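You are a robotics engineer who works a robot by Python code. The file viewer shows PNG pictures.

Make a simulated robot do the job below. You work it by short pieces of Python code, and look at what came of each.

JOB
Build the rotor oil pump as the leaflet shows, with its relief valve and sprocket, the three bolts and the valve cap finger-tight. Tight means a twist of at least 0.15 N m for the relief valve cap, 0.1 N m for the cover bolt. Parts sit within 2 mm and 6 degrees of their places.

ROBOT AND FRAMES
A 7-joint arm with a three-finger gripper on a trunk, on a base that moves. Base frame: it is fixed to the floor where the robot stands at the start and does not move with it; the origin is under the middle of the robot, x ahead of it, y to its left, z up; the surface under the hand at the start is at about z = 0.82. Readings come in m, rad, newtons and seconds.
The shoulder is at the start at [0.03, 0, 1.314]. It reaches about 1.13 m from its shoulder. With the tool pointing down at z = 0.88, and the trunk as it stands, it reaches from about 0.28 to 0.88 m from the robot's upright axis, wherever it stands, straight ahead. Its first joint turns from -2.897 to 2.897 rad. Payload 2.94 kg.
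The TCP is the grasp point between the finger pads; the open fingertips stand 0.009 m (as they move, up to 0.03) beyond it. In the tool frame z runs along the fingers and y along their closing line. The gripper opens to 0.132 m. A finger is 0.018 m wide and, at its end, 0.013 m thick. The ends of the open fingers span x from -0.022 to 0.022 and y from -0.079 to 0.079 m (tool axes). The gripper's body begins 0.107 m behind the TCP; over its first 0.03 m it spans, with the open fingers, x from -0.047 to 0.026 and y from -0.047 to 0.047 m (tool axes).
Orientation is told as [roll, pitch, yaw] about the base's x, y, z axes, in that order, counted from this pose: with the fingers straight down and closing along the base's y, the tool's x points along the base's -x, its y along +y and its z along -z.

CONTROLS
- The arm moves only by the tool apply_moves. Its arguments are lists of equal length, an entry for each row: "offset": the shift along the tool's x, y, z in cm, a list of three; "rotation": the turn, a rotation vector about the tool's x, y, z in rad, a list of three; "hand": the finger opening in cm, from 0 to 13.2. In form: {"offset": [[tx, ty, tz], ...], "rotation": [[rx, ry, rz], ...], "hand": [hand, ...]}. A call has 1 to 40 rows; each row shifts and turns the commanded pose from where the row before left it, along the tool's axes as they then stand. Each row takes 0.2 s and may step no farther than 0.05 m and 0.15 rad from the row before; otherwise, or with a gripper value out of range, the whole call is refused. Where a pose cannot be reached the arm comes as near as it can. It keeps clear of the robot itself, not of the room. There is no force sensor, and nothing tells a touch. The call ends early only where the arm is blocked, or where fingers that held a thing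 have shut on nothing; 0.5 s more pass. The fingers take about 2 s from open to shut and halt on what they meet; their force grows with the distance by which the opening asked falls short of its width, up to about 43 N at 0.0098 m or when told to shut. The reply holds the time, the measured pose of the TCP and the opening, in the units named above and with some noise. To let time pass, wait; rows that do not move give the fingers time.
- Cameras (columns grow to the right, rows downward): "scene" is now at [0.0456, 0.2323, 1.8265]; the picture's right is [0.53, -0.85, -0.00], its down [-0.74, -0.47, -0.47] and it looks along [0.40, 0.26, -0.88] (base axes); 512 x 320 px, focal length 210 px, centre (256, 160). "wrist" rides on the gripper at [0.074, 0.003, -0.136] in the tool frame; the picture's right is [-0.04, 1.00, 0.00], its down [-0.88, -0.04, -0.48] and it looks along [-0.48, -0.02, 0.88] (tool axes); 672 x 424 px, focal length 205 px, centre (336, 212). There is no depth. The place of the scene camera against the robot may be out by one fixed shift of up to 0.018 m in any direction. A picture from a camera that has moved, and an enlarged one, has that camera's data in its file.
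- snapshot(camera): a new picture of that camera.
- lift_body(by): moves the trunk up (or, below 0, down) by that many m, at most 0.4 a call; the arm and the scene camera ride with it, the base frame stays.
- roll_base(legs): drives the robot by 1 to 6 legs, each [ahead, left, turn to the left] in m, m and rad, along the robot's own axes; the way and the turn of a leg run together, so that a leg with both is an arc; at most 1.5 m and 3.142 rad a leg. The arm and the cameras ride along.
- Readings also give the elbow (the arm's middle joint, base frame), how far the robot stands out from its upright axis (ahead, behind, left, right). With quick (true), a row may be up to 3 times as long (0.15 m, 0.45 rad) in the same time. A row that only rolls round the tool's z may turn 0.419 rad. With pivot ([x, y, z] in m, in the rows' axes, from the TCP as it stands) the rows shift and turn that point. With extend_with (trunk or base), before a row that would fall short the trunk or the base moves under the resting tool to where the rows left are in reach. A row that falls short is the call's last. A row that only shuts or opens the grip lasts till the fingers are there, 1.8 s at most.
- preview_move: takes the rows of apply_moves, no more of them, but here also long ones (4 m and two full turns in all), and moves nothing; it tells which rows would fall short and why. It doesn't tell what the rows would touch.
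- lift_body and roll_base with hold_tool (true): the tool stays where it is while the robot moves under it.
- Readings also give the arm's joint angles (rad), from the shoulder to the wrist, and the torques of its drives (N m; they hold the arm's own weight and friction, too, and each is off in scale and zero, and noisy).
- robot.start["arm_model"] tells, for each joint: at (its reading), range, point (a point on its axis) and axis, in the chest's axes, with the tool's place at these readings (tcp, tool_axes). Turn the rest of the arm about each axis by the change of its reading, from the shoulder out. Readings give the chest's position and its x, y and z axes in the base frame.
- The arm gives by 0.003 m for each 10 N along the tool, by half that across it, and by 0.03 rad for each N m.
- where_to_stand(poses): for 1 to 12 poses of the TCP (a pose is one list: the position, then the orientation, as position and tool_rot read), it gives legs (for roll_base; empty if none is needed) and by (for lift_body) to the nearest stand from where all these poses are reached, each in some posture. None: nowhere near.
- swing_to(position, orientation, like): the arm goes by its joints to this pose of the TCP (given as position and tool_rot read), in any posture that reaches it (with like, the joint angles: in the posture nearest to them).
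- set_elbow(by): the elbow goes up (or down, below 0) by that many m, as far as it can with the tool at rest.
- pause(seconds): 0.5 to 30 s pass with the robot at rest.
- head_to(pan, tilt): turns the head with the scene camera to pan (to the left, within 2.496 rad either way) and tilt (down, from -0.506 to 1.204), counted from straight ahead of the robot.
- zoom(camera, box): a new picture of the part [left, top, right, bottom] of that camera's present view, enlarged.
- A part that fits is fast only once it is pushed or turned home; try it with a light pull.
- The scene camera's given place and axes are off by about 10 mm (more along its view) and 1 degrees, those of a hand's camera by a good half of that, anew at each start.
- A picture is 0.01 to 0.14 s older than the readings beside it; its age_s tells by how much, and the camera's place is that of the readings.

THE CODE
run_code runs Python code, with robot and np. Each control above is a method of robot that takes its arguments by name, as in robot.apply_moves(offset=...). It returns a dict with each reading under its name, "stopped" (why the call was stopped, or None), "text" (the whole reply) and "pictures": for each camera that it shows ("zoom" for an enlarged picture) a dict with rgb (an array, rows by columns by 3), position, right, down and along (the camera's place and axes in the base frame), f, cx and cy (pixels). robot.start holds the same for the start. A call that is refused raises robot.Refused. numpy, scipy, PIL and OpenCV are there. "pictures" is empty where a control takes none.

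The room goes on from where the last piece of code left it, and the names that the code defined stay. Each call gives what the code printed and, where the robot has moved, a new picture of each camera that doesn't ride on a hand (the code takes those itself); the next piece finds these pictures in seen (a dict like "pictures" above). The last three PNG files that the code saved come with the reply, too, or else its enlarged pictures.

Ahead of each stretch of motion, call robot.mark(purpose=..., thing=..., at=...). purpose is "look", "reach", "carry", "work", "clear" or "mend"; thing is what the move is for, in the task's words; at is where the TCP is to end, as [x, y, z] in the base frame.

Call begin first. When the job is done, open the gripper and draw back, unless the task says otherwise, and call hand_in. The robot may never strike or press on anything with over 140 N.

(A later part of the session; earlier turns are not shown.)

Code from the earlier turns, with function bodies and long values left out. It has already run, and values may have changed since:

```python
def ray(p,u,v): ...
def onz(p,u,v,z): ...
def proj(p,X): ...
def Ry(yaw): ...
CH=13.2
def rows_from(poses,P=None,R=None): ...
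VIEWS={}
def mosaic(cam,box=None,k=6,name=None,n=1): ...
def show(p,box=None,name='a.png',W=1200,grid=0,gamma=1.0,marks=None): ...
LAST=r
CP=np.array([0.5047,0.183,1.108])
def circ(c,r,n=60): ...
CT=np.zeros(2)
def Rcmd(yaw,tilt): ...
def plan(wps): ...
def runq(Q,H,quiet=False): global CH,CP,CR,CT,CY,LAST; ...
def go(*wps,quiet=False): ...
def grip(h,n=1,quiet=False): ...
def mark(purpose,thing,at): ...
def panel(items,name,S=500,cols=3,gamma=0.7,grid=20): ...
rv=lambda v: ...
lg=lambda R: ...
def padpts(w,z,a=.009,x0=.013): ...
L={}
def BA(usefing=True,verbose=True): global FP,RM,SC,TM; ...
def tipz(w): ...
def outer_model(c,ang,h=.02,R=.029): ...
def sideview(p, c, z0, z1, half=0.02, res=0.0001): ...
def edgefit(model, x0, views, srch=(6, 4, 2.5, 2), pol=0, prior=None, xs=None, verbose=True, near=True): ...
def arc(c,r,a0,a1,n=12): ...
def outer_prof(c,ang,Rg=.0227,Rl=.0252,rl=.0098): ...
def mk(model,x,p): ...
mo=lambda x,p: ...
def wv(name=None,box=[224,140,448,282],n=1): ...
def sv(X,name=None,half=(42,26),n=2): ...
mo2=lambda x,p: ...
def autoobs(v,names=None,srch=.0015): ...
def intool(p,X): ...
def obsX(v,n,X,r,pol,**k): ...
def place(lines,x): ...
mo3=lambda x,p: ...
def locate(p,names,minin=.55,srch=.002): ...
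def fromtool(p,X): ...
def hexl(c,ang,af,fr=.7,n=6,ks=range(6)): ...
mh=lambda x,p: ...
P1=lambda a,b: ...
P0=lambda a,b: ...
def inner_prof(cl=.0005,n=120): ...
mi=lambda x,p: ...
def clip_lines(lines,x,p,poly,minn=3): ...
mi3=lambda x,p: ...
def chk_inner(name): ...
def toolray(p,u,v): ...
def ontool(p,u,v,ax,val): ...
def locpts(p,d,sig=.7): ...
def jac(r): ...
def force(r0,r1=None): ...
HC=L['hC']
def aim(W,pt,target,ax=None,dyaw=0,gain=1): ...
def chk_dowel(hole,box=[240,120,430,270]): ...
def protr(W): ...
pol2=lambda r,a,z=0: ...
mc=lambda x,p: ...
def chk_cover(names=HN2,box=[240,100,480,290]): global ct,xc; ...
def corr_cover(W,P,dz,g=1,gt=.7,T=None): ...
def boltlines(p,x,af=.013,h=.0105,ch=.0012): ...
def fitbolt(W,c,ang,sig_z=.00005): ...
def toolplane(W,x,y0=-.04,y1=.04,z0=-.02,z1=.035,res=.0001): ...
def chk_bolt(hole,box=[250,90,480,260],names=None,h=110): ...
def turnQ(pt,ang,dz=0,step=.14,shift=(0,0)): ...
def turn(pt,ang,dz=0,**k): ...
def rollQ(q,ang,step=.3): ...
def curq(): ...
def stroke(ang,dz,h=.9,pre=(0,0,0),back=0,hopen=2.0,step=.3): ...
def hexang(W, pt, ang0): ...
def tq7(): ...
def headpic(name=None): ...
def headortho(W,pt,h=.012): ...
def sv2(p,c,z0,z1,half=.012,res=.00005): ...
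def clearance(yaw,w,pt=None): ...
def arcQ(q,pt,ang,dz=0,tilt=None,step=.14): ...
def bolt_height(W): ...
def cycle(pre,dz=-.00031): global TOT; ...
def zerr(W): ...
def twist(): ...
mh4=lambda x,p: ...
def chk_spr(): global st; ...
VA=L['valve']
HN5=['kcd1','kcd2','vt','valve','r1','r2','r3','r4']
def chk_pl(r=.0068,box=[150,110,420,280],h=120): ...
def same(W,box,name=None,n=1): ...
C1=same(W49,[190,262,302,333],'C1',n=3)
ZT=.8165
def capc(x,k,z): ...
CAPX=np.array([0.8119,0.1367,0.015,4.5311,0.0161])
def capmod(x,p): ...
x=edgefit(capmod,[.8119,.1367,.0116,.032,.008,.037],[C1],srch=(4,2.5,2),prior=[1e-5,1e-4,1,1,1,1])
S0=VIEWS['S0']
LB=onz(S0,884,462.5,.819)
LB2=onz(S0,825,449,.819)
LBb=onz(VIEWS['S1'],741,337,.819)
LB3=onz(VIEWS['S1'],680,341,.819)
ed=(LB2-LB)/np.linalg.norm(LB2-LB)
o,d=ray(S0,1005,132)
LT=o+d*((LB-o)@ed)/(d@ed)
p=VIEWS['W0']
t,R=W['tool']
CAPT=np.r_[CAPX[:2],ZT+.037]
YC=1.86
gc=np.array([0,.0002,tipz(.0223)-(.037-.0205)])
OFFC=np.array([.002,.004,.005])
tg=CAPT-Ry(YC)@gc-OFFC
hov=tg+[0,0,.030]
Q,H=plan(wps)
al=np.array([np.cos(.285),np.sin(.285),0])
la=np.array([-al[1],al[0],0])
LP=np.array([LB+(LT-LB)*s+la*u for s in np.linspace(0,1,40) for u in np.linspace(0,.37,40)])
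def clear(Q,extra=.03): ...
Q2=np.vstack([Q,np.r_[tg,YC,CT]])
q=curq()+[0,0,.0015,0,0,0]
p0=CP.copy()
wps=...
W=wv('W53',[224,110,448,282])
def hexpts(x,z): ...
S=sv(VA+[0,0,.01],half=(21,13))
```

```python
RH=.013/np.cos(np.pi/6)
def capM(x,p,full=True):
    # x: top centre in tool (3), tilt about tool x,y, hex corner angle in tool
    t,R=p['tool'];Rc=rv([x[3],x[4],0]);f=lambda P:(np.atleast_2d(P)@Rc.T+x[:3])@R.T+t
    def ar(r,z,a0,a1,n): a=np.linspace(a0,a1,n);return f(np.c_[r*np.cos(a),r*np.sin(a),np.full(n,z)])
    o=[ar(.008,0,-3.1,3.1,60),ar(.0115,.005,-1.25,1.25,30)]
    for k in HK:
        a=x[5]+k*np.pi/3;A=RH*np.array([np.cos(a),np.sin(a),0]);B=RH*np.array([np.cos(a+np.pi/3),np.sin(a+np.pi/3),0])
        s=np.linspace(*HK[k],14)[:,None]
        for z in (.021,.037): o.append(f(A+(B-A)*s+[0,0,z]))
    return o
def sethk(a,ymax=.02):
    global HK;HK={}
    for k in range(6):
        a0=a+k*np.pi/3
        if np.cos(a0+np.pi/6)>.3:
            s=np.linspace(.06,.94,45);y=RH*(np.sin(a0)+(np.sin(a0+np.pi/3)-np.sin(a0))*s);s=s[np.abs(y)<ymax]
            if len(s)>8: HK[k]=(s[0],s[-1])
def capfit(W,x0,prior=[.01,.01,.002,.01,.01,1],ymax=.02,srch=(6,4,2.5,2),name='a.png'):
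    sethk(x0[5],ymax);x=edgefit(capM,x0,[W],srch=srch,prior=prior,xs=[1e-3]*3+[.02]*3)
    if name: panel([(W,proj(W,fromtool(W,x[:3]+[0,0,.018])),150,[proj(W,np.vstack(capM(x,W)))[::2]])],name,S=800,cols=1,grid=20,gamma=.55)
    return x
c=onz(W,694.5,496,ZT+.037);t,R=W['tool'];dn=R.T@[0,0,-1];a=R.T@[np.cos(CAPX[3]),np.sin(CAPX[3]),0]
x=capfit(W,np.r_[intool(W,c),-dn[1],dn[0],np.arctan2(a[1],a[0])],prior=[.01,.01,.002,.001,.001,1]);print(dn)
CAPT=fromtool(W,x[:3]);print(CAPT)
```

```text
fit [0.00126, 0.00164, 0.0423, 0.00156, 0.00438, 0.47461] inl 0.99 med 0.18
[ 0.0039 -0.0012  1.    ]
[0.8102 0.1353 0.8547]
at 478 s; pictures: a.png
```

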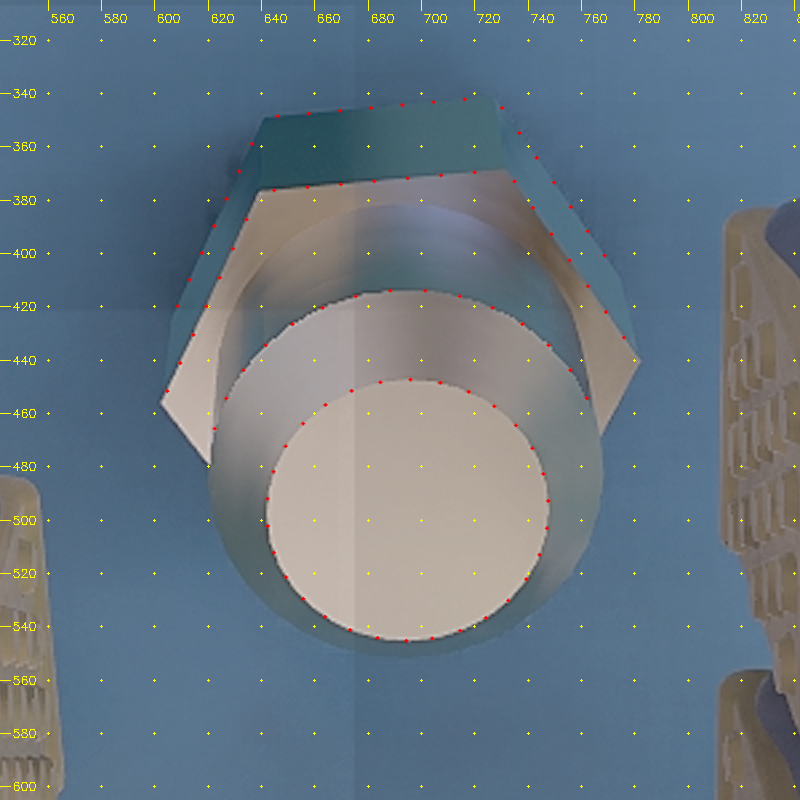

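```python
xc=x.copy();CAPT=fromtool(W,x[:3]+[-.0002,0,.0005]);gc=np.array([0,.0003,.0124])
wp=aim(W,gc,CAPT);mark('reach','relief valve cap',wp['p']);go(dict(wp,v=.04))
W=wv('W54',[224,140,448,282]);x0=xc.copy();x0[:3]=intool(W,CAPT);print(x0[:3])
x=capfit(W,x0,prior=[.01,.01,.002,.002,.002,1],srch=(12,8,5,3,2));print(fromtool(W,x[:3]))
```

```text
t 479.5 cmd [0.809  0.1315 0.8609] 1.86 dpos mm [3.2 4.8 3.9] drot mrad [1. 7. 1.] w 0.0358 tq [-0.58, -38.7, -26.81, -13.91, 0.01, -0.39, -0.04] j7 -1.723
pic tool [0.8117 0.1361 0.8644] -cmd [2.66 4.62 3.52] [0.2 6.3 2.3] tilt [4.2 5.3 2.3]
[0.0002 0.0017 0.0102]
fit [-0.0, 0.00066, 0.01128, 0.00279, 0.00595, 0.47472] inl 1.0 med 0.19
[0.811  0.1359 0.8531]
at 479 s; pictures: scene, a.png
```

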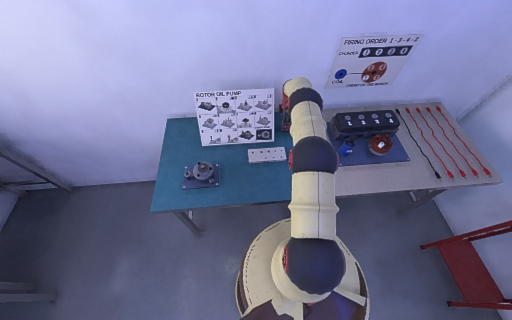

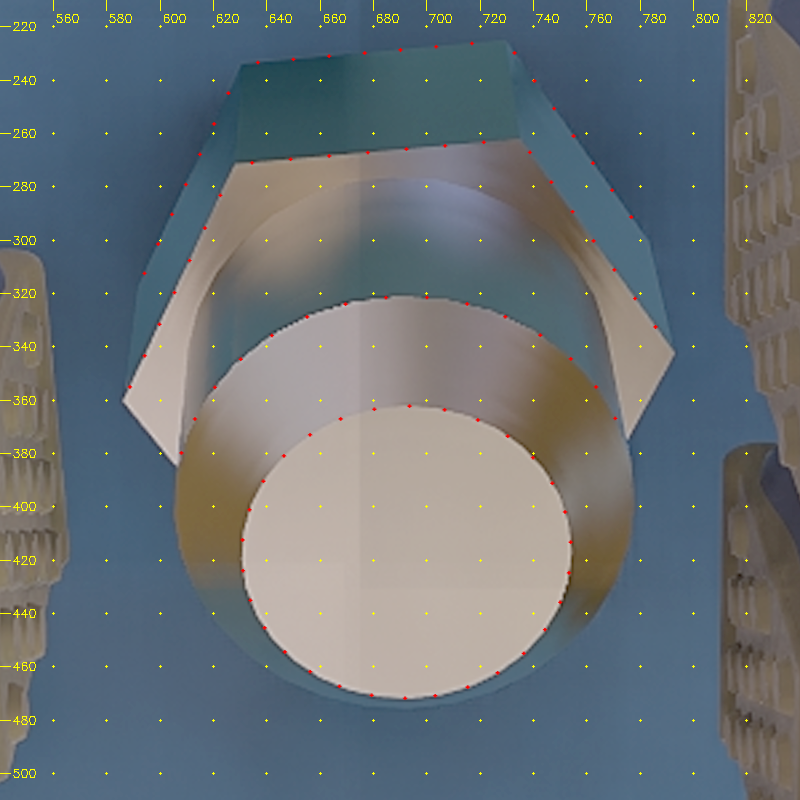

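```python
grip(1.6,1)
W=wv('W55',[224,140,448,282]);xc=capfit(W,x,prior=[.01,.01,.002,.01,.01,1],ymax=.0100);print(LAST['opening'] if 'opening' in LAST else '')
YV=3.85;cb=xc[:3]+rv([xc[3],xc[4],0])@[0,0,.037];print(cb)
tgt=np.r_[VA[:2],.9006+.010]-Ry(YV)@cb-np.array([-.0015,.0015,.0055])
p0=CP.copy()
wps=[dict(p=np.r_[p0[:2],.93],v=.08),dict(p=[.70,.12,.995],v=.13,ov=.45),dict(p=np.r_[tgt[:2],.995],yaw=YV,v=.18,w=.55,ov=.7),dict(p=tgt,v=.06,ov=.35)]
Q,H=plan(wps);print(len(Q));print(np.c_[Q[:,:4],clear(Q,.05)].round(3))
print(robot.preview_move(**rows_from([(q[:3],Rcmd(q[3],q[4:]),CH) for q in Q]))['text'])
print([j['range'] for j in robot.start['arm_model']['joints']][-1] if 'joints' in robot.start['arm_model'] else robot.start['arm_model'].keys())
```

```text
t 480.4 cmd [0.809  0.1315 0.8609] 1.86 dpos mm [3.  4.5 4.4] drot mrad [2. 6. 7.] w 0.0212 tq [-0.62, -39.51, -26.43, -13.18, 0.06, -0.41, -0.15] j7 -1.73
pic tool [0.8115 0.1358 0.8649] -cmd [2.48 4.32 4.03] [0.9 4.4 6.9] tilt [4.9 3.4 6.9]
fit [7e-05, 0.00077, 0.01158, 0.00559, 0.00905, 0.47843] inl 0.98 med 0.04

[0.0004 0.0006 0.0486]
24
[[0.809 0.131 0.87  1.86  0.018]
 [0.809 0.131 0.891 1.86  0.018]
 [0.801 0.131 0.916 1.86  0.017]
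 [0.773 0.128 0.949 1.863 0.037]
 [0.74  0.132 0.968 1.891 0.025]
 [0.702 0.142 0.985 1.949 0.049]
 [0.672 0.16  0.995 2.038 0.071]
 [0.652 0.188 0.995 2.157 0.077]
 [0.629 0.22  0.995 2.298 0.087]
 [0.606 0.252 0.995 2.44  0.098]
 [0.583 0.284 0.995 2.582 0.11 ]
 [0.56  0.317 0.995 2.725 0.122]
 [0.537 0.349 0.995 2.867 0.136]
 [0.514 0.381 0.995 3.009 0.15 ]
 [0.491 0.413 0.995 3.151 0.164]
 [0.468 0.446 0.995 3.293 0.179]
 [0.445 0.478 0.995 3.435 0.194]
 [0.422 0.51  0.995 3.575 0.201]
 [0.404 0.536 0.995 3.689 0.209]
 [0.39  0.555 0.995 3.773 0.218]
 [0.382 0.567 0.992 3.826 0.224]
 [0.378 0.572 0.978 3.849 0.221]
 [0.378 0.572 0.962 3.85  0.213]
 [0.378 0.572 0.954 3.85  0.209]]
every row is in reach
dict_keys(['at', 'range', 'point', 'axis', 'slides', 'tcp', 'tool_axes'])
at 480 s; pictures: scene, a.png
```

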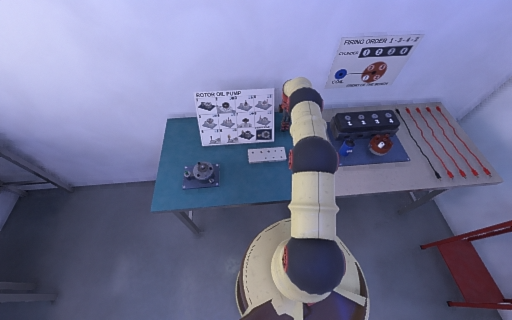

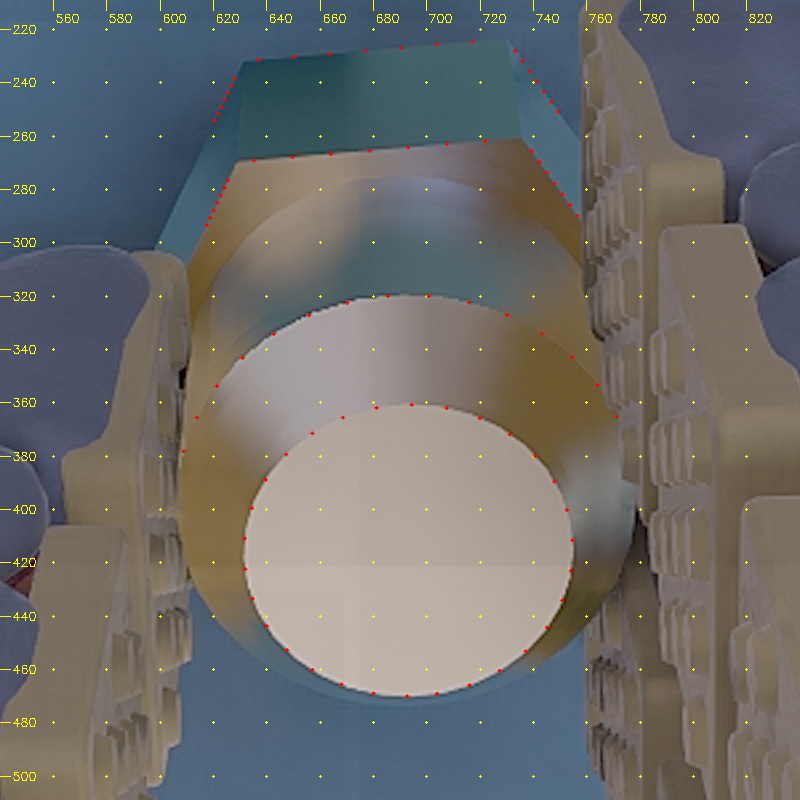

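```python
print(robot.start['arm_model']['range'][-1])
mark('carry','relief valve cap',tgt-[0,0,.033])
wps[1]['p']=[.70,.108,.995]
go(*wps);rfree=LAST
def chk_cap(box=[140,70,532,290],ymax=.0098,name='a.png',srch=(5,3,2)):
    global xc,cb,cax
    W=wv('Wk',box);locate(W,HN5,minin=.7)
    xc=capfit(W,xc,prior=[.01,.01,.002,.02,.02,1],ymax=ymax,name=name,srch=srch);cax=rv([xc[3],xc[4],0])@[0,0,1];cb=xc[:3]+cax*.037
    e=fromtool(W,cb)-VA;print('cap bottom off',(e*1e3).round(2),'axis',(W['tool'][1]@cax*1e3).round(1)[:2],'force',force(rfree));return W,e
W,e=chk_cap()
show(W,name='b.png',W=1200,grid=100,gamma=.7,marks=[proj(W,circ(VA,.01,24)),proj(W,circ(L['vt'],.016,24))])
```

```text
[-3.00197, 3.00197]
t 486.4 cmd [0.3776 0.5724 0.9537] 3.85 dpos mm [-0.1  2.   5.8] drot mrad [-5.  2.  1.] w 0.0212 tq [-0.99, -31.18, -25.12, -11.86, -0.11, -0.35, -0.09] j7 -2.852
pic tool [0.3778 0.5752 0.9589] -cmd [0.14 2.74 5.18] [-4.9  1.3  2.7] tilt [-0.9  0.3  2.7]
locate [('kcd1', 0.88), ('r2', 1.0), ('r4', 1.0)] corr [-0.31  0.14  0.55  0.43  1.26 -0.82] maxres 0.2
  tool [0.3775 0.5753 0.9594] -cmd [-0.17  2.88  5.73] tilt [-0.4  1.6  1.9]
fit [4e-05, 0.00078, 0.01163, 0.00426, 0.00897, 0.47864] inl 0.97 med 0.01
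cap bottom off [ 1.27  1.29 31.61] axis [2.4 8.6] force [-0. -0. -0.]
at 486 s; pictures: scene, a.png, b.png
```

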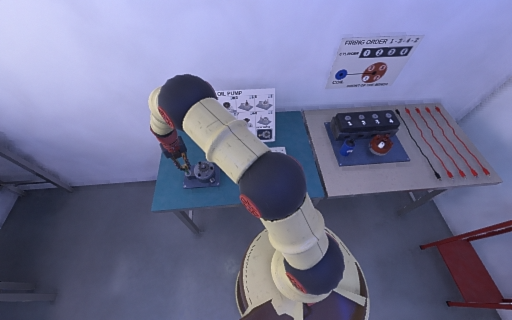

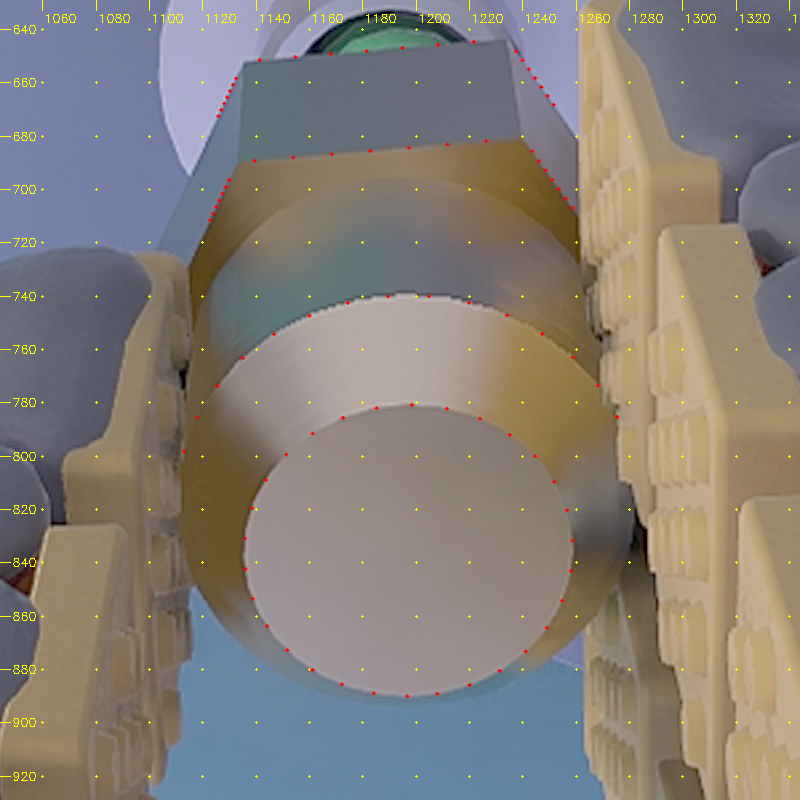

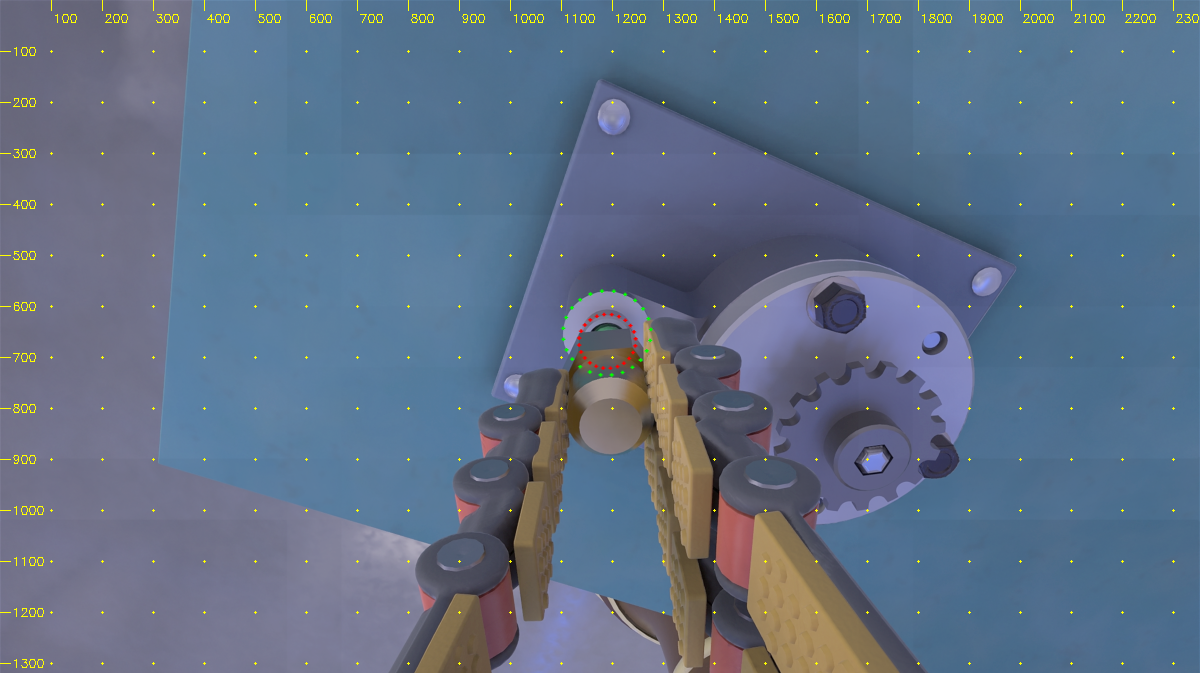

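```python
go(dict(aim(W,cb,VA+[0,0,.008]),v=.03))
W,e=chk_cap()
panel([(W,proj(W,VA),130,[proj(W,circ(L['vt'],.016,48))])],'b.png',S=700,cols=1)
```

```text
t 487.7 cmd [0.3764 0.5711 0.9301] 3.85 dpos mm [-1.3  0.8  5.2] drot mrad [-6.  0.  1.] w 0.0212 tq [-0.42, -31.64, -24.95, -11.45, -0.07, -0.36, -0.07] j7 -2.852
pic tool [0.3755 0.5734 0.9349] -cmd [-0.9   2.3   4.86] [-6.9  1.   3.7] tilt [-2.9  0.   3.7]
locate [('kcd1', 0.86), ('r2', 1.0), ('r4', 0.9)] corr [ 0.13 -0.77  1.19  1.13  1.14 -1.58] maxres 0.35
  tool [0.3756 0.5727 0.9361] -cmd [-0.77  1.52  6.05] tilt [-1.8  1.1  2.1]
fit [3e-05, 0.00078, 0.01166, 0.0044, 0.00905, 0.4779] inl 0.98 med 0.02
cap bottom off [-0.59 -1.42  8.3 ] axis [2.8 7.4] force [-0.   0.3 -0. ]
at 488 s; pictures: scene, a.png, b.png
```

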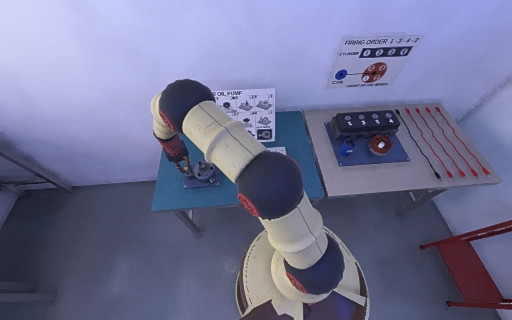

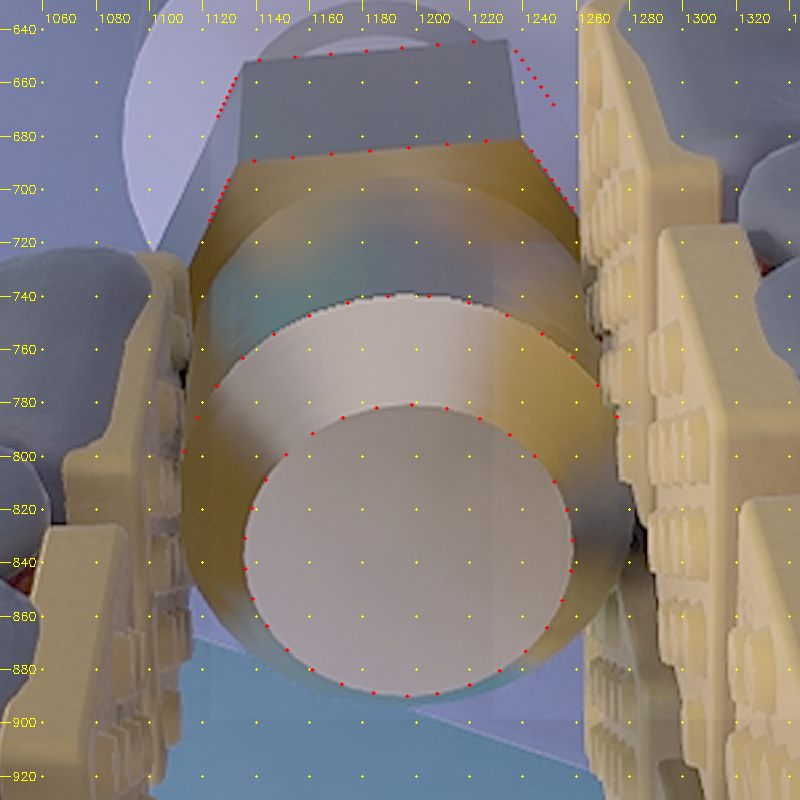

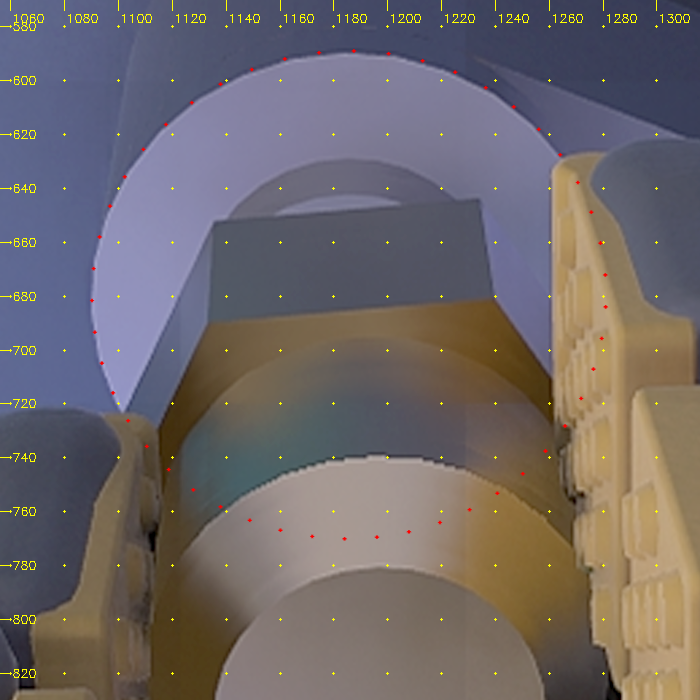

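```python
go(dict(p=CP+[.0004,.0010,-.0063],v=.015))
W,e=chk_cap(name=None)
panel([(W,proj(W,VA),130,[proj(W,circ(L['vt'],.016,48))])],'b.png',S=700,cols=1)
```

```text
t 488.8 cmd [0.3768 0.5721 0.9238] 3.85 dpos mm [-0.1  1.7  4.6] drot mrad [-6.  0.  1.] w 0.0212 tq [-0.86, -32.47, -24.19, -11.03, 0.04, -0.47, -0.09] j7 -2.852
pic tool [0.3768 0.573  0.9281] -cmd [0.08 0.82 4.36] [-4.7  1.   3.4] tilt [-0.7  0.   3.4]
locate [('kcd1', 0.84), ('r2', 1.0), ('r4', 0.91)] corr [-0.05  1.    1.18  0.08  1.08 -1.16] maxres 0.27
  tool [0.3768 0.574  0.9293] -cmd [0.03 1.82 5.54] tilt [-0.6  1.1  2.2]
fit [4e-05, 0.00078, 0.01164, 0.00407, 0.00894, 0.47658] inl 0.98 med 0.02
cap bottom off [ 0.62 -0.07  1.51] axis [3.  8.3] force [ 0.5 -0.1  0.5]
at 489 s; pictures: scene, b.png
```

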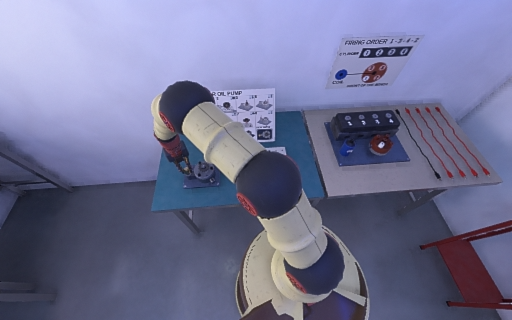

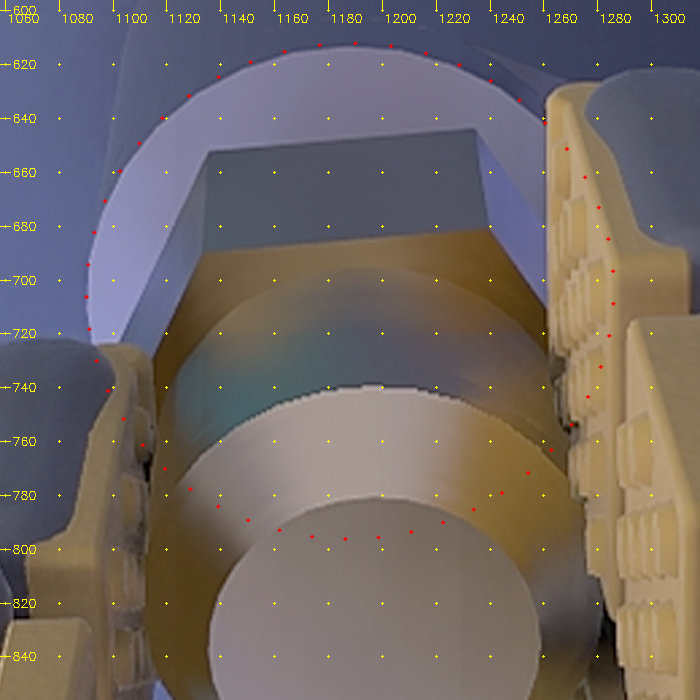

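```python
go(dict(p=CP+[-.0003,0,-.0045],v=.010))
W,e=chk_cap(name=None)
panel([(W,proj(W,VA),130,[proj(W,circ(L['vt'],.016,48))])],'b.png',S=700,cols=1)
```

```text
t 489.8 cmd [0.3765 0.5721 0.9193] 3.85 dpos mm [-2.5  1.4  5.2] drot mrad [-6.  0.  1.] w 0.0212 tq [-0.55, -32.53, -24.93, -10.95, 0.04, -0.39, -0.09] j7 -2.85
pic tool [0.3743 0.573  0.9259] -cmd [-2.14  0.82  6.67] [-5.   2.6  1.1] tilt [-1.   1.6  1.1]
locate [('kcd1', 0.83), ('r2', 1.0), ('r4', 1.0)] corr [ 1.62  1.05 -0.13  0.14  0.22  0.98] maxres 0.09
  tool [0.3759 0.574  0.9258] -cmd [-0.52  1.86  6.53] tilt [-0.8  1.9  2.1]
fit [3e-05, 0.00078, 0.01166, 0.00403, 0.00896, 0.47659] inl 0.98 med 0.01
cap bottom off [-0.28 -0.05 -2.02] axis [2.3 8.1] force [ 0.5  0.3 -0.4]
at 490 s; pictures: scene, b.png
```

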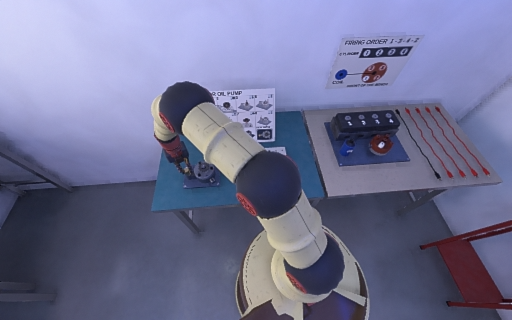

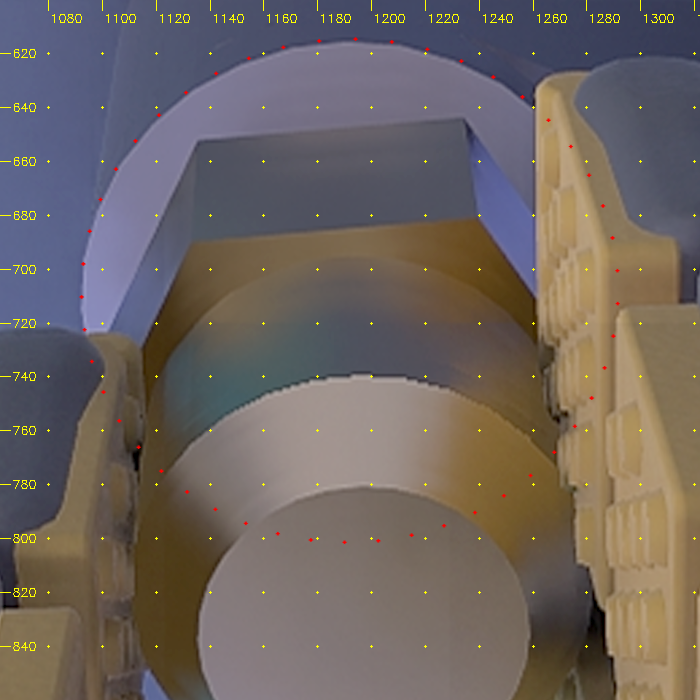

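```python
go(dict(p=CP+[0,0,-.003],v=.008))
W,e=chk_cap(name=None)
panel([(W,proj(W,VA),130,[proj(W,circ(L['vt'],.016,48))])],'b.png',S=700,cols=1)
```

```text
t 490.3 cmd [0.3765 0.5721 0.9163] 3.85 dpos mm [-0.6  1.1  9.2] drot mrad [-5. -1.  1.] w 0.0212 tq [0.26, -28.13, -22.06, -9.99, -0.06, -0.75, -0.08] j7 -2.85
pic tool [0.3759 0.5745 0.9243] -cmd [-0.55  2.32  8.07] [-2.9  1.   2.5] tilt [ 1.1 -0.   2.5]
locate [('kcd1', 0.82), ('r2', 1.0), ('r4', 0.92)] corr [ 0.21 -0.48  0.61 -0.45  0.65 -0.82] maxres 0.18
  tool [0.3761 0.574  0.925 ] -cmd [-0.34  1.84  8.69] tilt [0.7 0.6 1.7]
fit [0.00025, 0.0007, 0.01191, 0.00063, 0.00177, 0.47939] inl 0.98 med 0.02
cap bottom off [-0.03 -0.06 -3.12] axis [0.3 2.3] force [-1.1 -0.5  6.9]
at 490 s; pictures: scene, b.png
```

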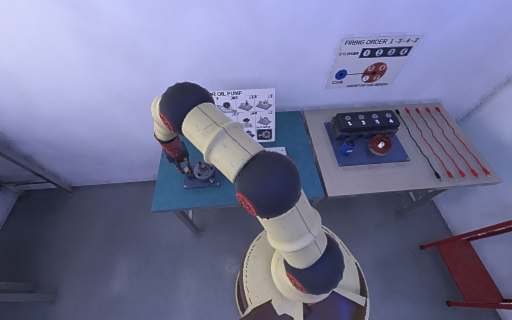

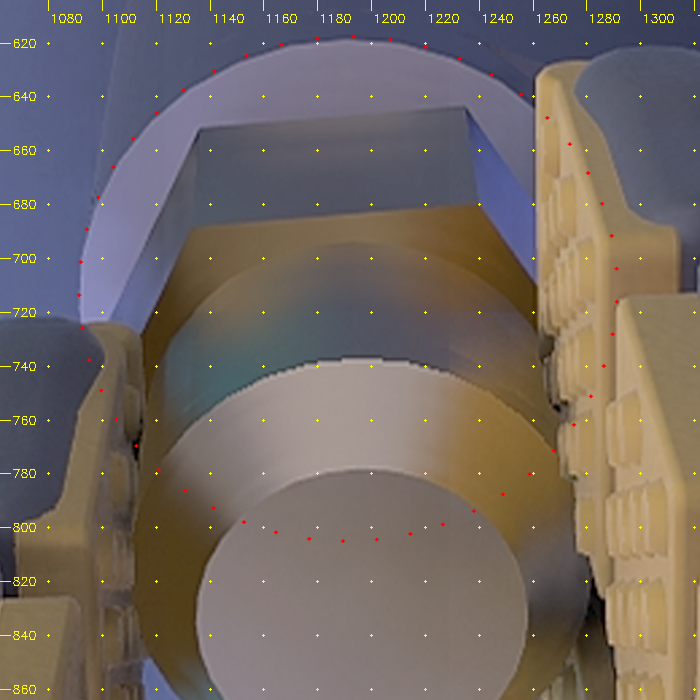

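```python
mark('work','relief valve cap',CP+[0,0,-.004])
pv=np.array([.0007,.0009,.03])
turn(pv,-2.85,-.0006)
W,e=chk_cap(name=None,srch=(8,5,3,2))
panel([(W,proj(W,VA),150,[proj(W,circ(L['vt'],.016,48)),proj(W,np.vstack(capM(xc,W)))[::3]])],'b.png',S=700,cols=1)
```

```text
t 495.0 cmd [0.3787 0.5723 0.9157] 1.0 dpos mm [-1.6  1.2  8.9] drot mrad [-7.  6. 10.] w 0.0212 tq [0.74, -29.28, -23.3, -11.31, -0.22, -0.82, -0.05] j7 -0.012
pic tool [0.3771 0.5745 0.9231] -cmd [-1.62  2.23  7.45] [-5.2  7.7  9.7] tilt [-9.4  7.4  9.7]
locate [('kcd2', 1.0), ('r3', 0.9)] corr [ 0.72 -0.73  0.43 -0.67  0.61  1.92] maxres 0.13
  tool [0.3778 0.5738 0.9236] -cmd [-0.9   1.49  7.88] tilt [-10.    8.   11.6]
fit [0.00045, 0.0007, 0.01156, -0.00105, -0.01008, 0.47346] inl 0.97 med 0.01
cap bottom off [-0.03 -0.18 -4.17] axis [-3.5 -1. ] force [-2.1 -0.5  4.7]
at 495 s; pictures: scene, b.png
```

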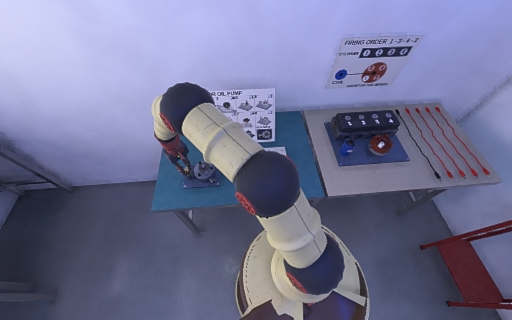

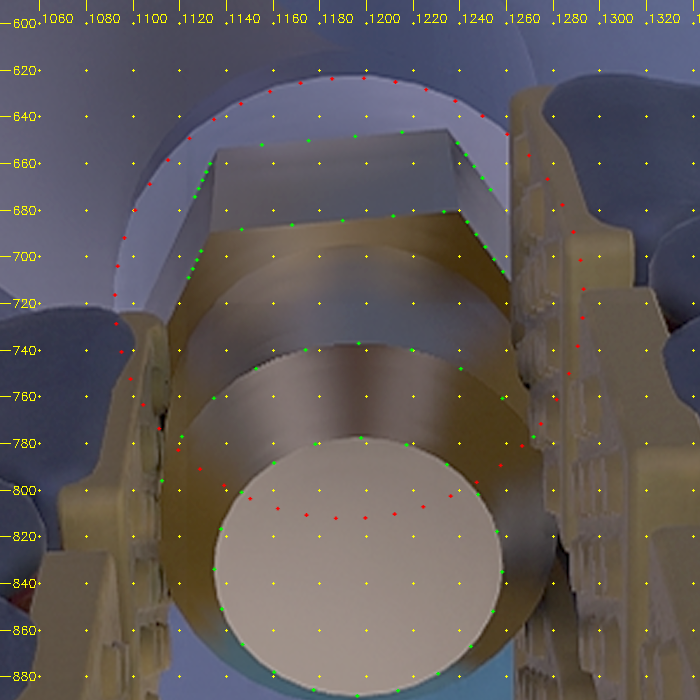

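```python
Q=arcQ(curq(),pv,-2.85,-.0006,tilt=[.005,-.003]);runq(Q,[CH]*len(Q))
W,e=chk_cap(name=None,srch=(8,5,3,2))
def capimg(W,name='b.png'): panel([(W,proj(W,VA),150,[proj(W,circ(L['vt'],.016,48)),proj(W,np.vstack(capM(xc,W)))[::3]])],name,S=700,cols=1)
capimg(W)
```

```text
t 499.8 cmd [0.3765 0.5715 0.9151] -1.85 dpos mm [0.4 2.2 7.8] drot mrad [-3.  4.  0.] w 0.0212 tq [-0.4, -30.25, -24.68, -11.9, -0.02, -1.08, -0.17] j7 2.847
pic tool [0.3753 0.5743 0.9237] -cmd [-1.14  2.8   8.59] [-2.4  4.9  1.7] tilt [2.6 1.9 1.7]
locate [('kcd1', 0.8), ('r3', 0.89), ('r4', 1.0)] corr [ 0.71 -0.74 -0.6   0.28 -0.02  0.19] maxres 0.2
  tool [0.376  0.5735 0.9231] -cmd [-0.43  2.06  7.99] tilt [2.9 1.8 1.9]
fit [0.00025, 0.00068, 0.01138, -0.00181, -0.00022, 0.46987] inl 0.98 med 0.01
cap bottom off [-0.09 -0.09 -4.5 ] axis [-0.2  2.2] force [-1.3 -2.   3.7]
at 500 s; pictures: scene, b.png
```

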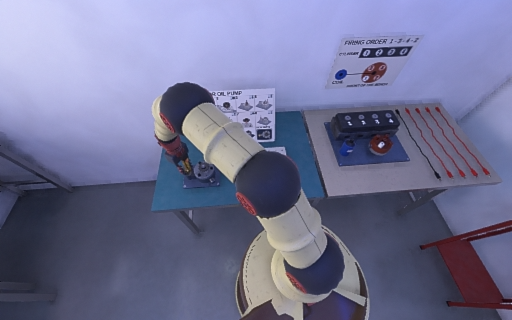

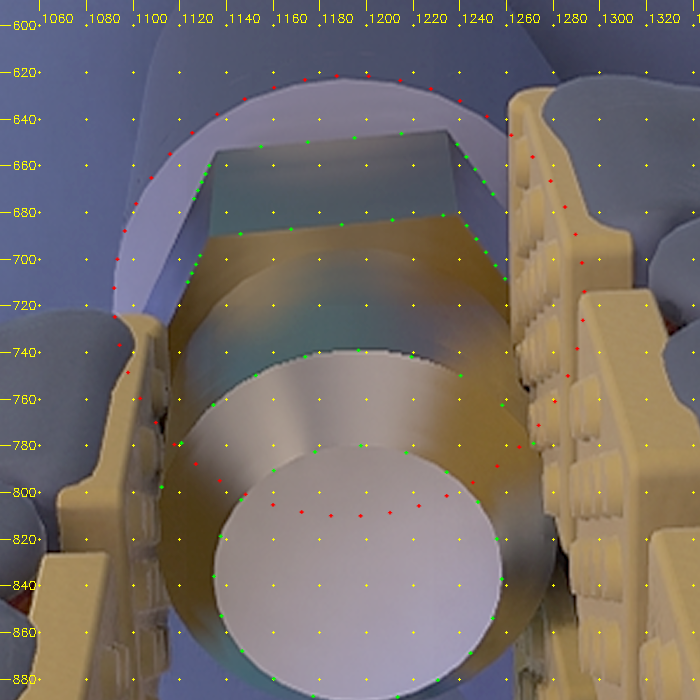

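```python
def capstroke(ang,dz,up0,z,back=5.7,h=1.65,step=.3,xy=(.3774,.5719)):
    q=curq();Q=[];H=[]
    if up0: q=q+[0,0,up0,0,0,0];Q.append(q);H.append(CH)
    Q.append(q);H.append(3.0)
    q=np.r_[xy,z,q[3:]];Q.append(q);H.append(3.0)
    B=rollQ(q,back,.38);Q+=B;H+=[3.0]*len(B);q=B[-1]
    Q.append(q);H.append(h)
    runq(Q,H)
    R_=rollQ(q,ang,step)
    if abs(R_[0][3]-q[3])>.14: R_[0][3]=q[3]-.14
    R_=[x+np.array([0,0,dz,0,0,0]) for x in R_]
    return runq(R_,[h]*len(R_))
def newhex(back):
    xc[5]=(xc[5]+back)%(np.pi/3)
capstroke(-5.7,-.0018,.002,.9192)
# the cap stood still while the tool wound back: tool z points down, so its angle in the tool grows by the back-swing
newhex(5.7);xc[2]=.0131
W,e=chk_cap(name=None,srch=(10,6,3,2));capimg(W)
```

```text
t 505.0 cmd [0.3774 0.5719 0.9192] 3.85 dpos mm [0.4 1.8 7.9] drot mrad [-1.  3.  1.] w 0.0212 tq [0.21, -31.81, -24.35, -10.71, -0.12, -0.47, -0.1] j7 -2.857
t 509.4 cmd [0.3774 0.5719 0.9174] -1.85 dpos mm [-0.7  1.4  7.9] drot mrad [-0.  5.  0.] w 0.0212 tq [0.2, -30.13, -22.35, -9.19, -0.04, -0.15, -0.17] j7 2.843
pic tool [0.3761 0.5749 0.9236] -cmd [-1.34  3.04  6.21] [ 0.1  5.8 -0.1] tilt [ 5.1  2.8 -0.1]
locate [('kcd1', 0.8), ('r3', 0.81), ('r4', 0.89)] corr [ 0.79 -0.73  1.1   0.04 -0.85 -0.26] maxres 0.19
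  tool [0.3768 0.5742 0.9247] -cmd [-0.55  2.31  7.32] tilt [ 5.1  2.  -0.4]
fit [-0.00061, 0.00013, 0.01429, -0.00258, -0.0026, 0.94059] inl 0.97 med 0.02
cap bottom off [-0.05 -0.04 -5.74] axis [-0.2  1.9] force [0.4 1.6 3.3]
at 509 s; pictures: scene, b.png
```

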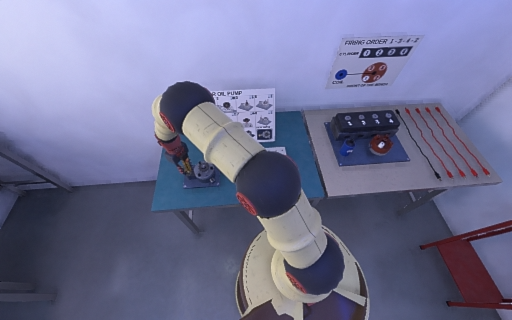

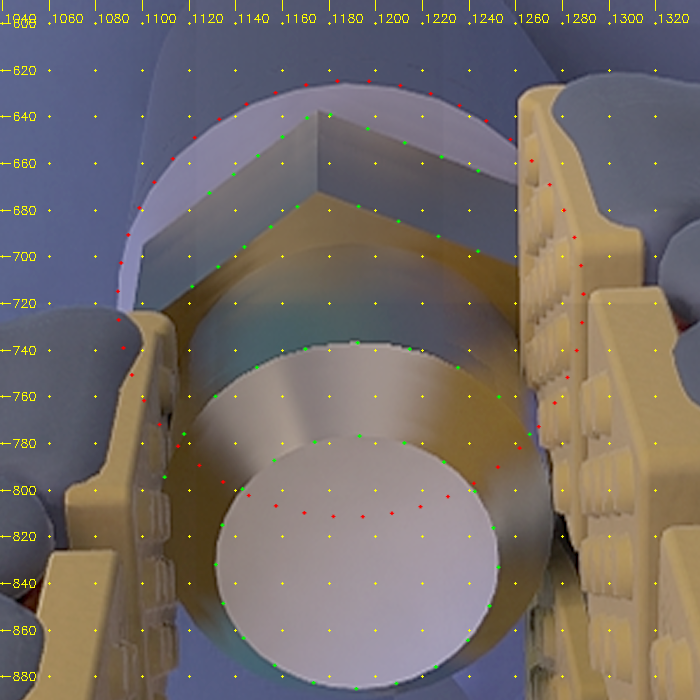

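```python
def capstroke(ang,dz,back=5.7,h=1.65,step=.3):
    q=curq();Q=[q]+rollQ(q,back,.38);H=[3.0]*len(Q);q=Q[-1];Q.append(q);H.append(h)
    runq(Q,H)
    R_=rollQ(q,ang,step)
    if abs(R_[0][3]-q[3])>.14: R_[0][3]=q[3]-.14
    R_=[x+np.array([0,0,dz,0,0,0]) for x in R_]
    return runq(R_,[h]*len(R_))
capstroke(-5.7,-.0017)
newhex(5.7);print('expected',xc[5]);xc[2]=.0138
W,e=chk_cap(name=None,srch=(10,6,3,2));capimg(W)
S=sv(VA+[0,0,.0],half=(21,13),n=3);panel([(S,proj(S,VA),40)],'c.png',S=600,cols=1)
```

```text
t 514.6 cmd [0.3774 0.5719 0.9174] 3.85 dpos mm [-1.2  1.6  7.8] drot mrad [-7.  2.  4.] w 0.0212 tq [-0.51, -32.01, -24.25, -10.8, 0.01, -0.4, -0.09] j7 -2.854
t 519.0 cmd [0.3774 0.5719 0.9157] -1.85 dpos mm [-1.4  1.4  8.6] drot mrad [-5.  5.  1.] w 0.0212 tq [0.01, -32.32, -25.03, -12.17, -0.29, -1.05, -0.22] j7 2.845
expected 0.3574060894678168
pic tool [0.3767 0.5739 0.9233] -cmd [-0.73  1.96  7.62] [-4.3  5.9  2.9] tilt [0.7 2.9 2.9]
locate [('kcd1', 0.8), ('r3', 0.86), ('r4', 0.98)] corr [-0.39  0.33 -0.17 -0.23  1.08  3.95] maxres 0.3
  tool [0.3763 0.5742 0.9231] -cmd [-1.12  2.29  7.45] tilt [0.4 4.  6.8]
fit [-0.00036, 0.00075, 0.01413, -0.00181, 0.00192, 0.35804] inl 0.99 med 0.03
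cap bottom off [-0.03 -0.06 -7.16] axis [-1.7  1.8] force [-2.2 -1.   1.6]
at 519 s; pictures: scene, b.png, c.png
```

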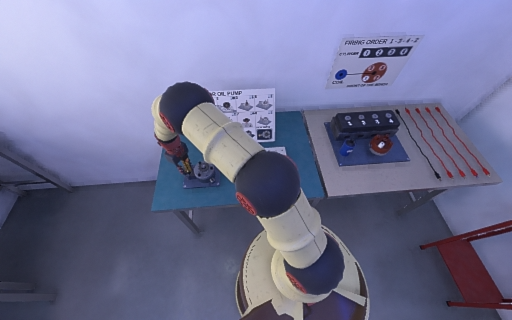

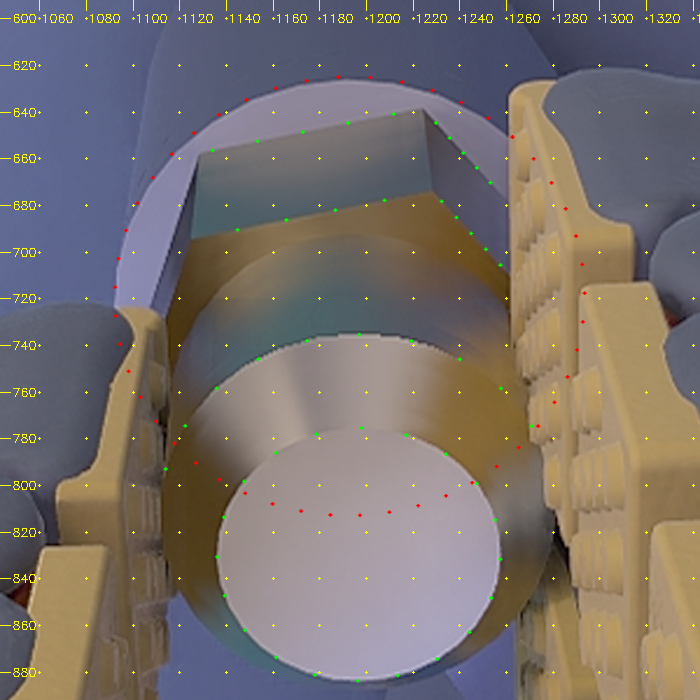

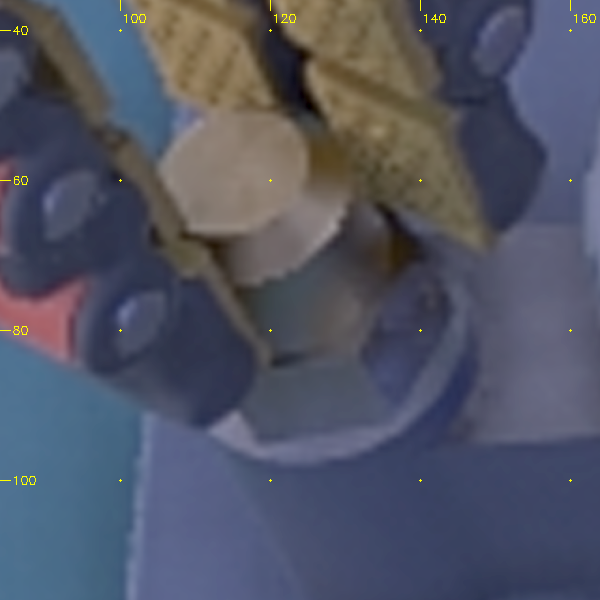

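```python
capstroke(-1.95,-.0006,back=5.3,h=1.5)
newhex(5.3);hx=xc[5];print('expected',xc[5]);xc[2]=.0138
W,e=chk_cap(name=None,srch=(10,6,3,2));capimg(W)
def tqm(n=12): return np.mean([robot.snapshot(camera='wrist')['joint torques'][6] for _ in range(n)])
try: print('tq7 mean',tqm())
except Exception as ex: print(ex)
```

```text
t 523.9 cmd [0.3774 0.5719 0.9157] 3.45 dpos mm [-1.1  2.   7.4] drot mrad [-3.  0.  4.] w 0.0212 tq [-1.65, -32.44, -24.54, -10.84, 0.27, -0.48, -0.1] j7 -2.45
t 526.1 cmd [0.3774 0.5719 0.9151] 1.5 dpos mm [-1.3  1.8  7.6] drot mrad [-5. -2.  4.] w 0.0212 tq [-3.02, -31.38, -24.88, -11.2, 0.61, -0.4, 0.03] j7 -0.497
expected 0.4220523840714463
pic tool [0.376  0.5748 0.9215] -cmd [-1.39  2.9   6.37] [-3.2 -1.3  6.7] tilt [ 1.8 -4.3  6.7]
locate [('kcd1', 0.93), ('r3', 0.99)] corr [ 1.22 -1.22 -0.15  0.28 -0.41 -1.22] maxres 0.07
  tool [0.3772 0.5736 0.9213] -cmd [-0.17  1.67  6.22] tilt [ 2.1 -4.7  5.4]
fit [3e-05, 0.00058, 0.01295, -0.00463, 0.00306, 0.22402] inl 0.97 med 0.01
cap bottom off [-0.11 -0.18 -7.8 ] axis [-0.2 -0.6] force [ 3.5 -2.   0.5]
'joint torques'
at 526 s; pictures: scene, b.png
```

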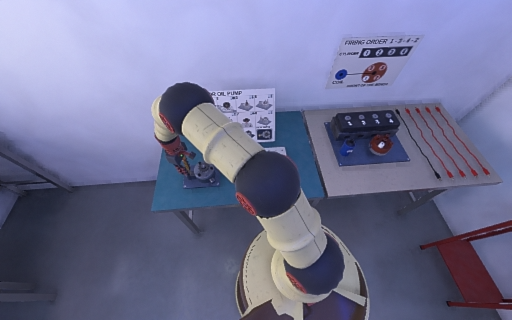

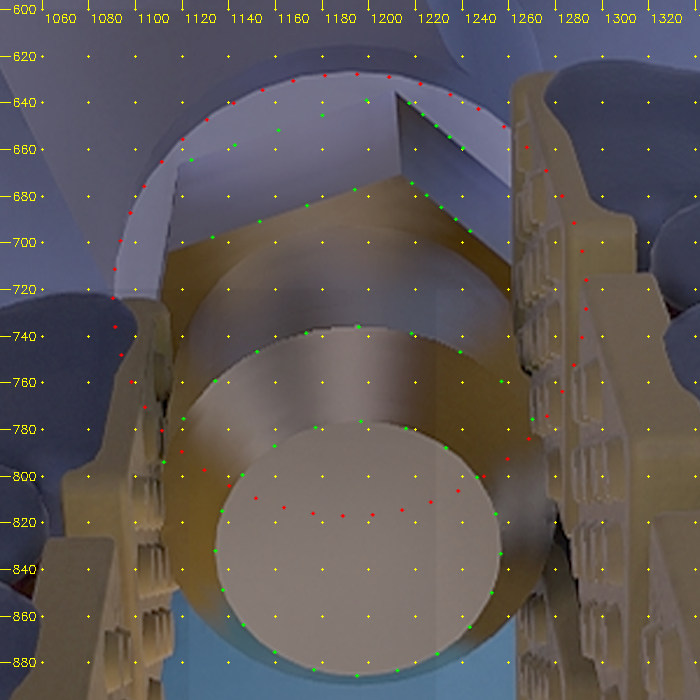

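```python
hx=xc[5]
grip(1.0,1)
Q=rollQ(curq(),-.12,.05);runq(Q,[CH]*len(Q))
T=[tq7()]
for i in range(2):
    r=robot.pause(seconds=.5);T.append(r['joint torques'][6])
print(T)
W,e=chk_cap(name=None,srch=(10,6,3,2));capimg(W);print('slip',hx-xc[5])
```

```text
t 526.7 cmd [0.3774 0.5719 0.9151] 1.5 dpos mm [-1.3  1.9  7.6] drot mrad [-6. -2.  4.] w 0.0212 tq [-2.53, -31.76, -24.44, -11.09, 0.48, -0.42, 0.06] j7 -0.496
t 527.8 cmd [0.3774 0.5719 0.9151] 1.38 dpos mm [-1.   1.6  7.6] drot mrad [-3. -2.  8.] w 0.0212 tq [-2.6, -32.09, -24.5, -11.09, 0.83, -0.46, 0.11] j7 -0.38
[0.11, 0.22, 0.18]
pic tool [0.3764 0.574  0.9204] -cmd [-1.05  2.12  5.28] [-3.5 -1.2  3.8] tilt [ 1.5 -4.2  3.8]
locate [('kcd1', 0.86), ('r3', 0.79)] corr [ 1.13 -0.55  0.85 -0.39 -0.18  0.59] maxres 0.04
  tool [0.3775 0.5735 0.9212] -cmd [0.08 1.58 6.13] tilt [ 1.1 -4.4  4.4]
fit [-7e-05, 0.00079, 0.01288, -0.00445, 0.00474, 0.1054] inl 0.99 med 0.02
cap bottom off [-0.08 -0.16 -7.82] axis [-0.9 -2.7] force [ 4.  -2.3  0.5]
slip 0.1186224453220796
at 529 s; pictures: scene, b.png
```

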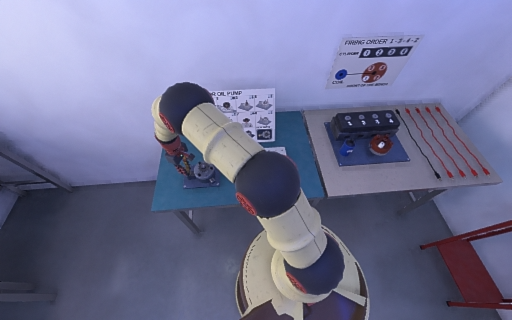

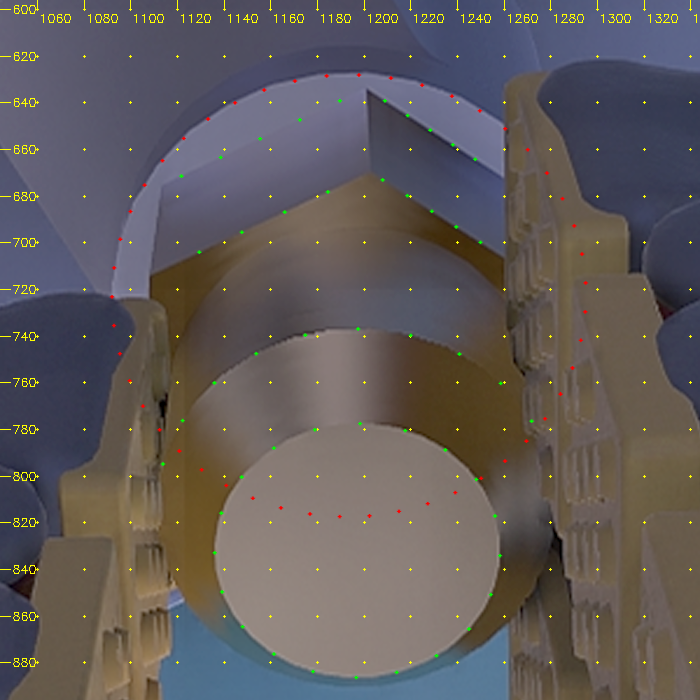

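```python
end=np.array([.32,.545,1.06])
mark('clear','relief valve cap',end)
grip(3.2,1)
p0=CP.copy()
go(dict(p=p0+[0,0,.045],v=.07),dict(p=end,v=.13,ov=.25,hand=6.0))
W=wv('Wf',[112,0,560,283]);locate(W,HN5,minin=.7)
show(W,name='a.png',W=1300,grid=0,gamma=.7)
S=sv(HC+[0,0.02,.0],half=(42,26),n=3);show(S,name='b.png',W=1100,gamma=.8)
p=mosaic('scene',[140,20,512,240]);show(p,name='c.png',W=1400)
```

```text
t 529.7 cmd [0.3774 0.5719 0.9151] 1.38 dpos mm [-1.6  2.   7.8] drot mrad [-4. -3.  3.] w 0.0317 tq [-0.33, -31.75, -24.27, -10.65, 0.11, -0.4, -0.09] j7 -0.379
t 531.5 cmd [0.32  0.545 1.06 ] 1.38 dpos mm [-0.1  3.   5.7] drot mrad [-3. -4.  2.] w 0.0602 tq [-0.42, -26.06, -24.55, -12.16, 0.17, -0.36, -0.16] j7 -0.319
pic tool [0.3193 0.5503 1.0667] -cmd [-0.66  5.29  6.75] [-1.8 -3.6  5.7] tilt [ 3.2 -6.6  5.7]
locate [('kcd1', 0.86), ('kcd2', 1.0), ('r1', 1.0), ('r2', 1.0), ('r3', 1.0)] corr [ 0.48 -1.94 -0.63 -0.31 -0.28 -0.81] maxres 0.29
  tool [0.3198 0.5483 1.0661] -cmd [-0.18  3.35  6.11] tilt [ 2.9 -6.9  4.9]
at 531 s; pictures: scene, a.png, b.png, c.png
```

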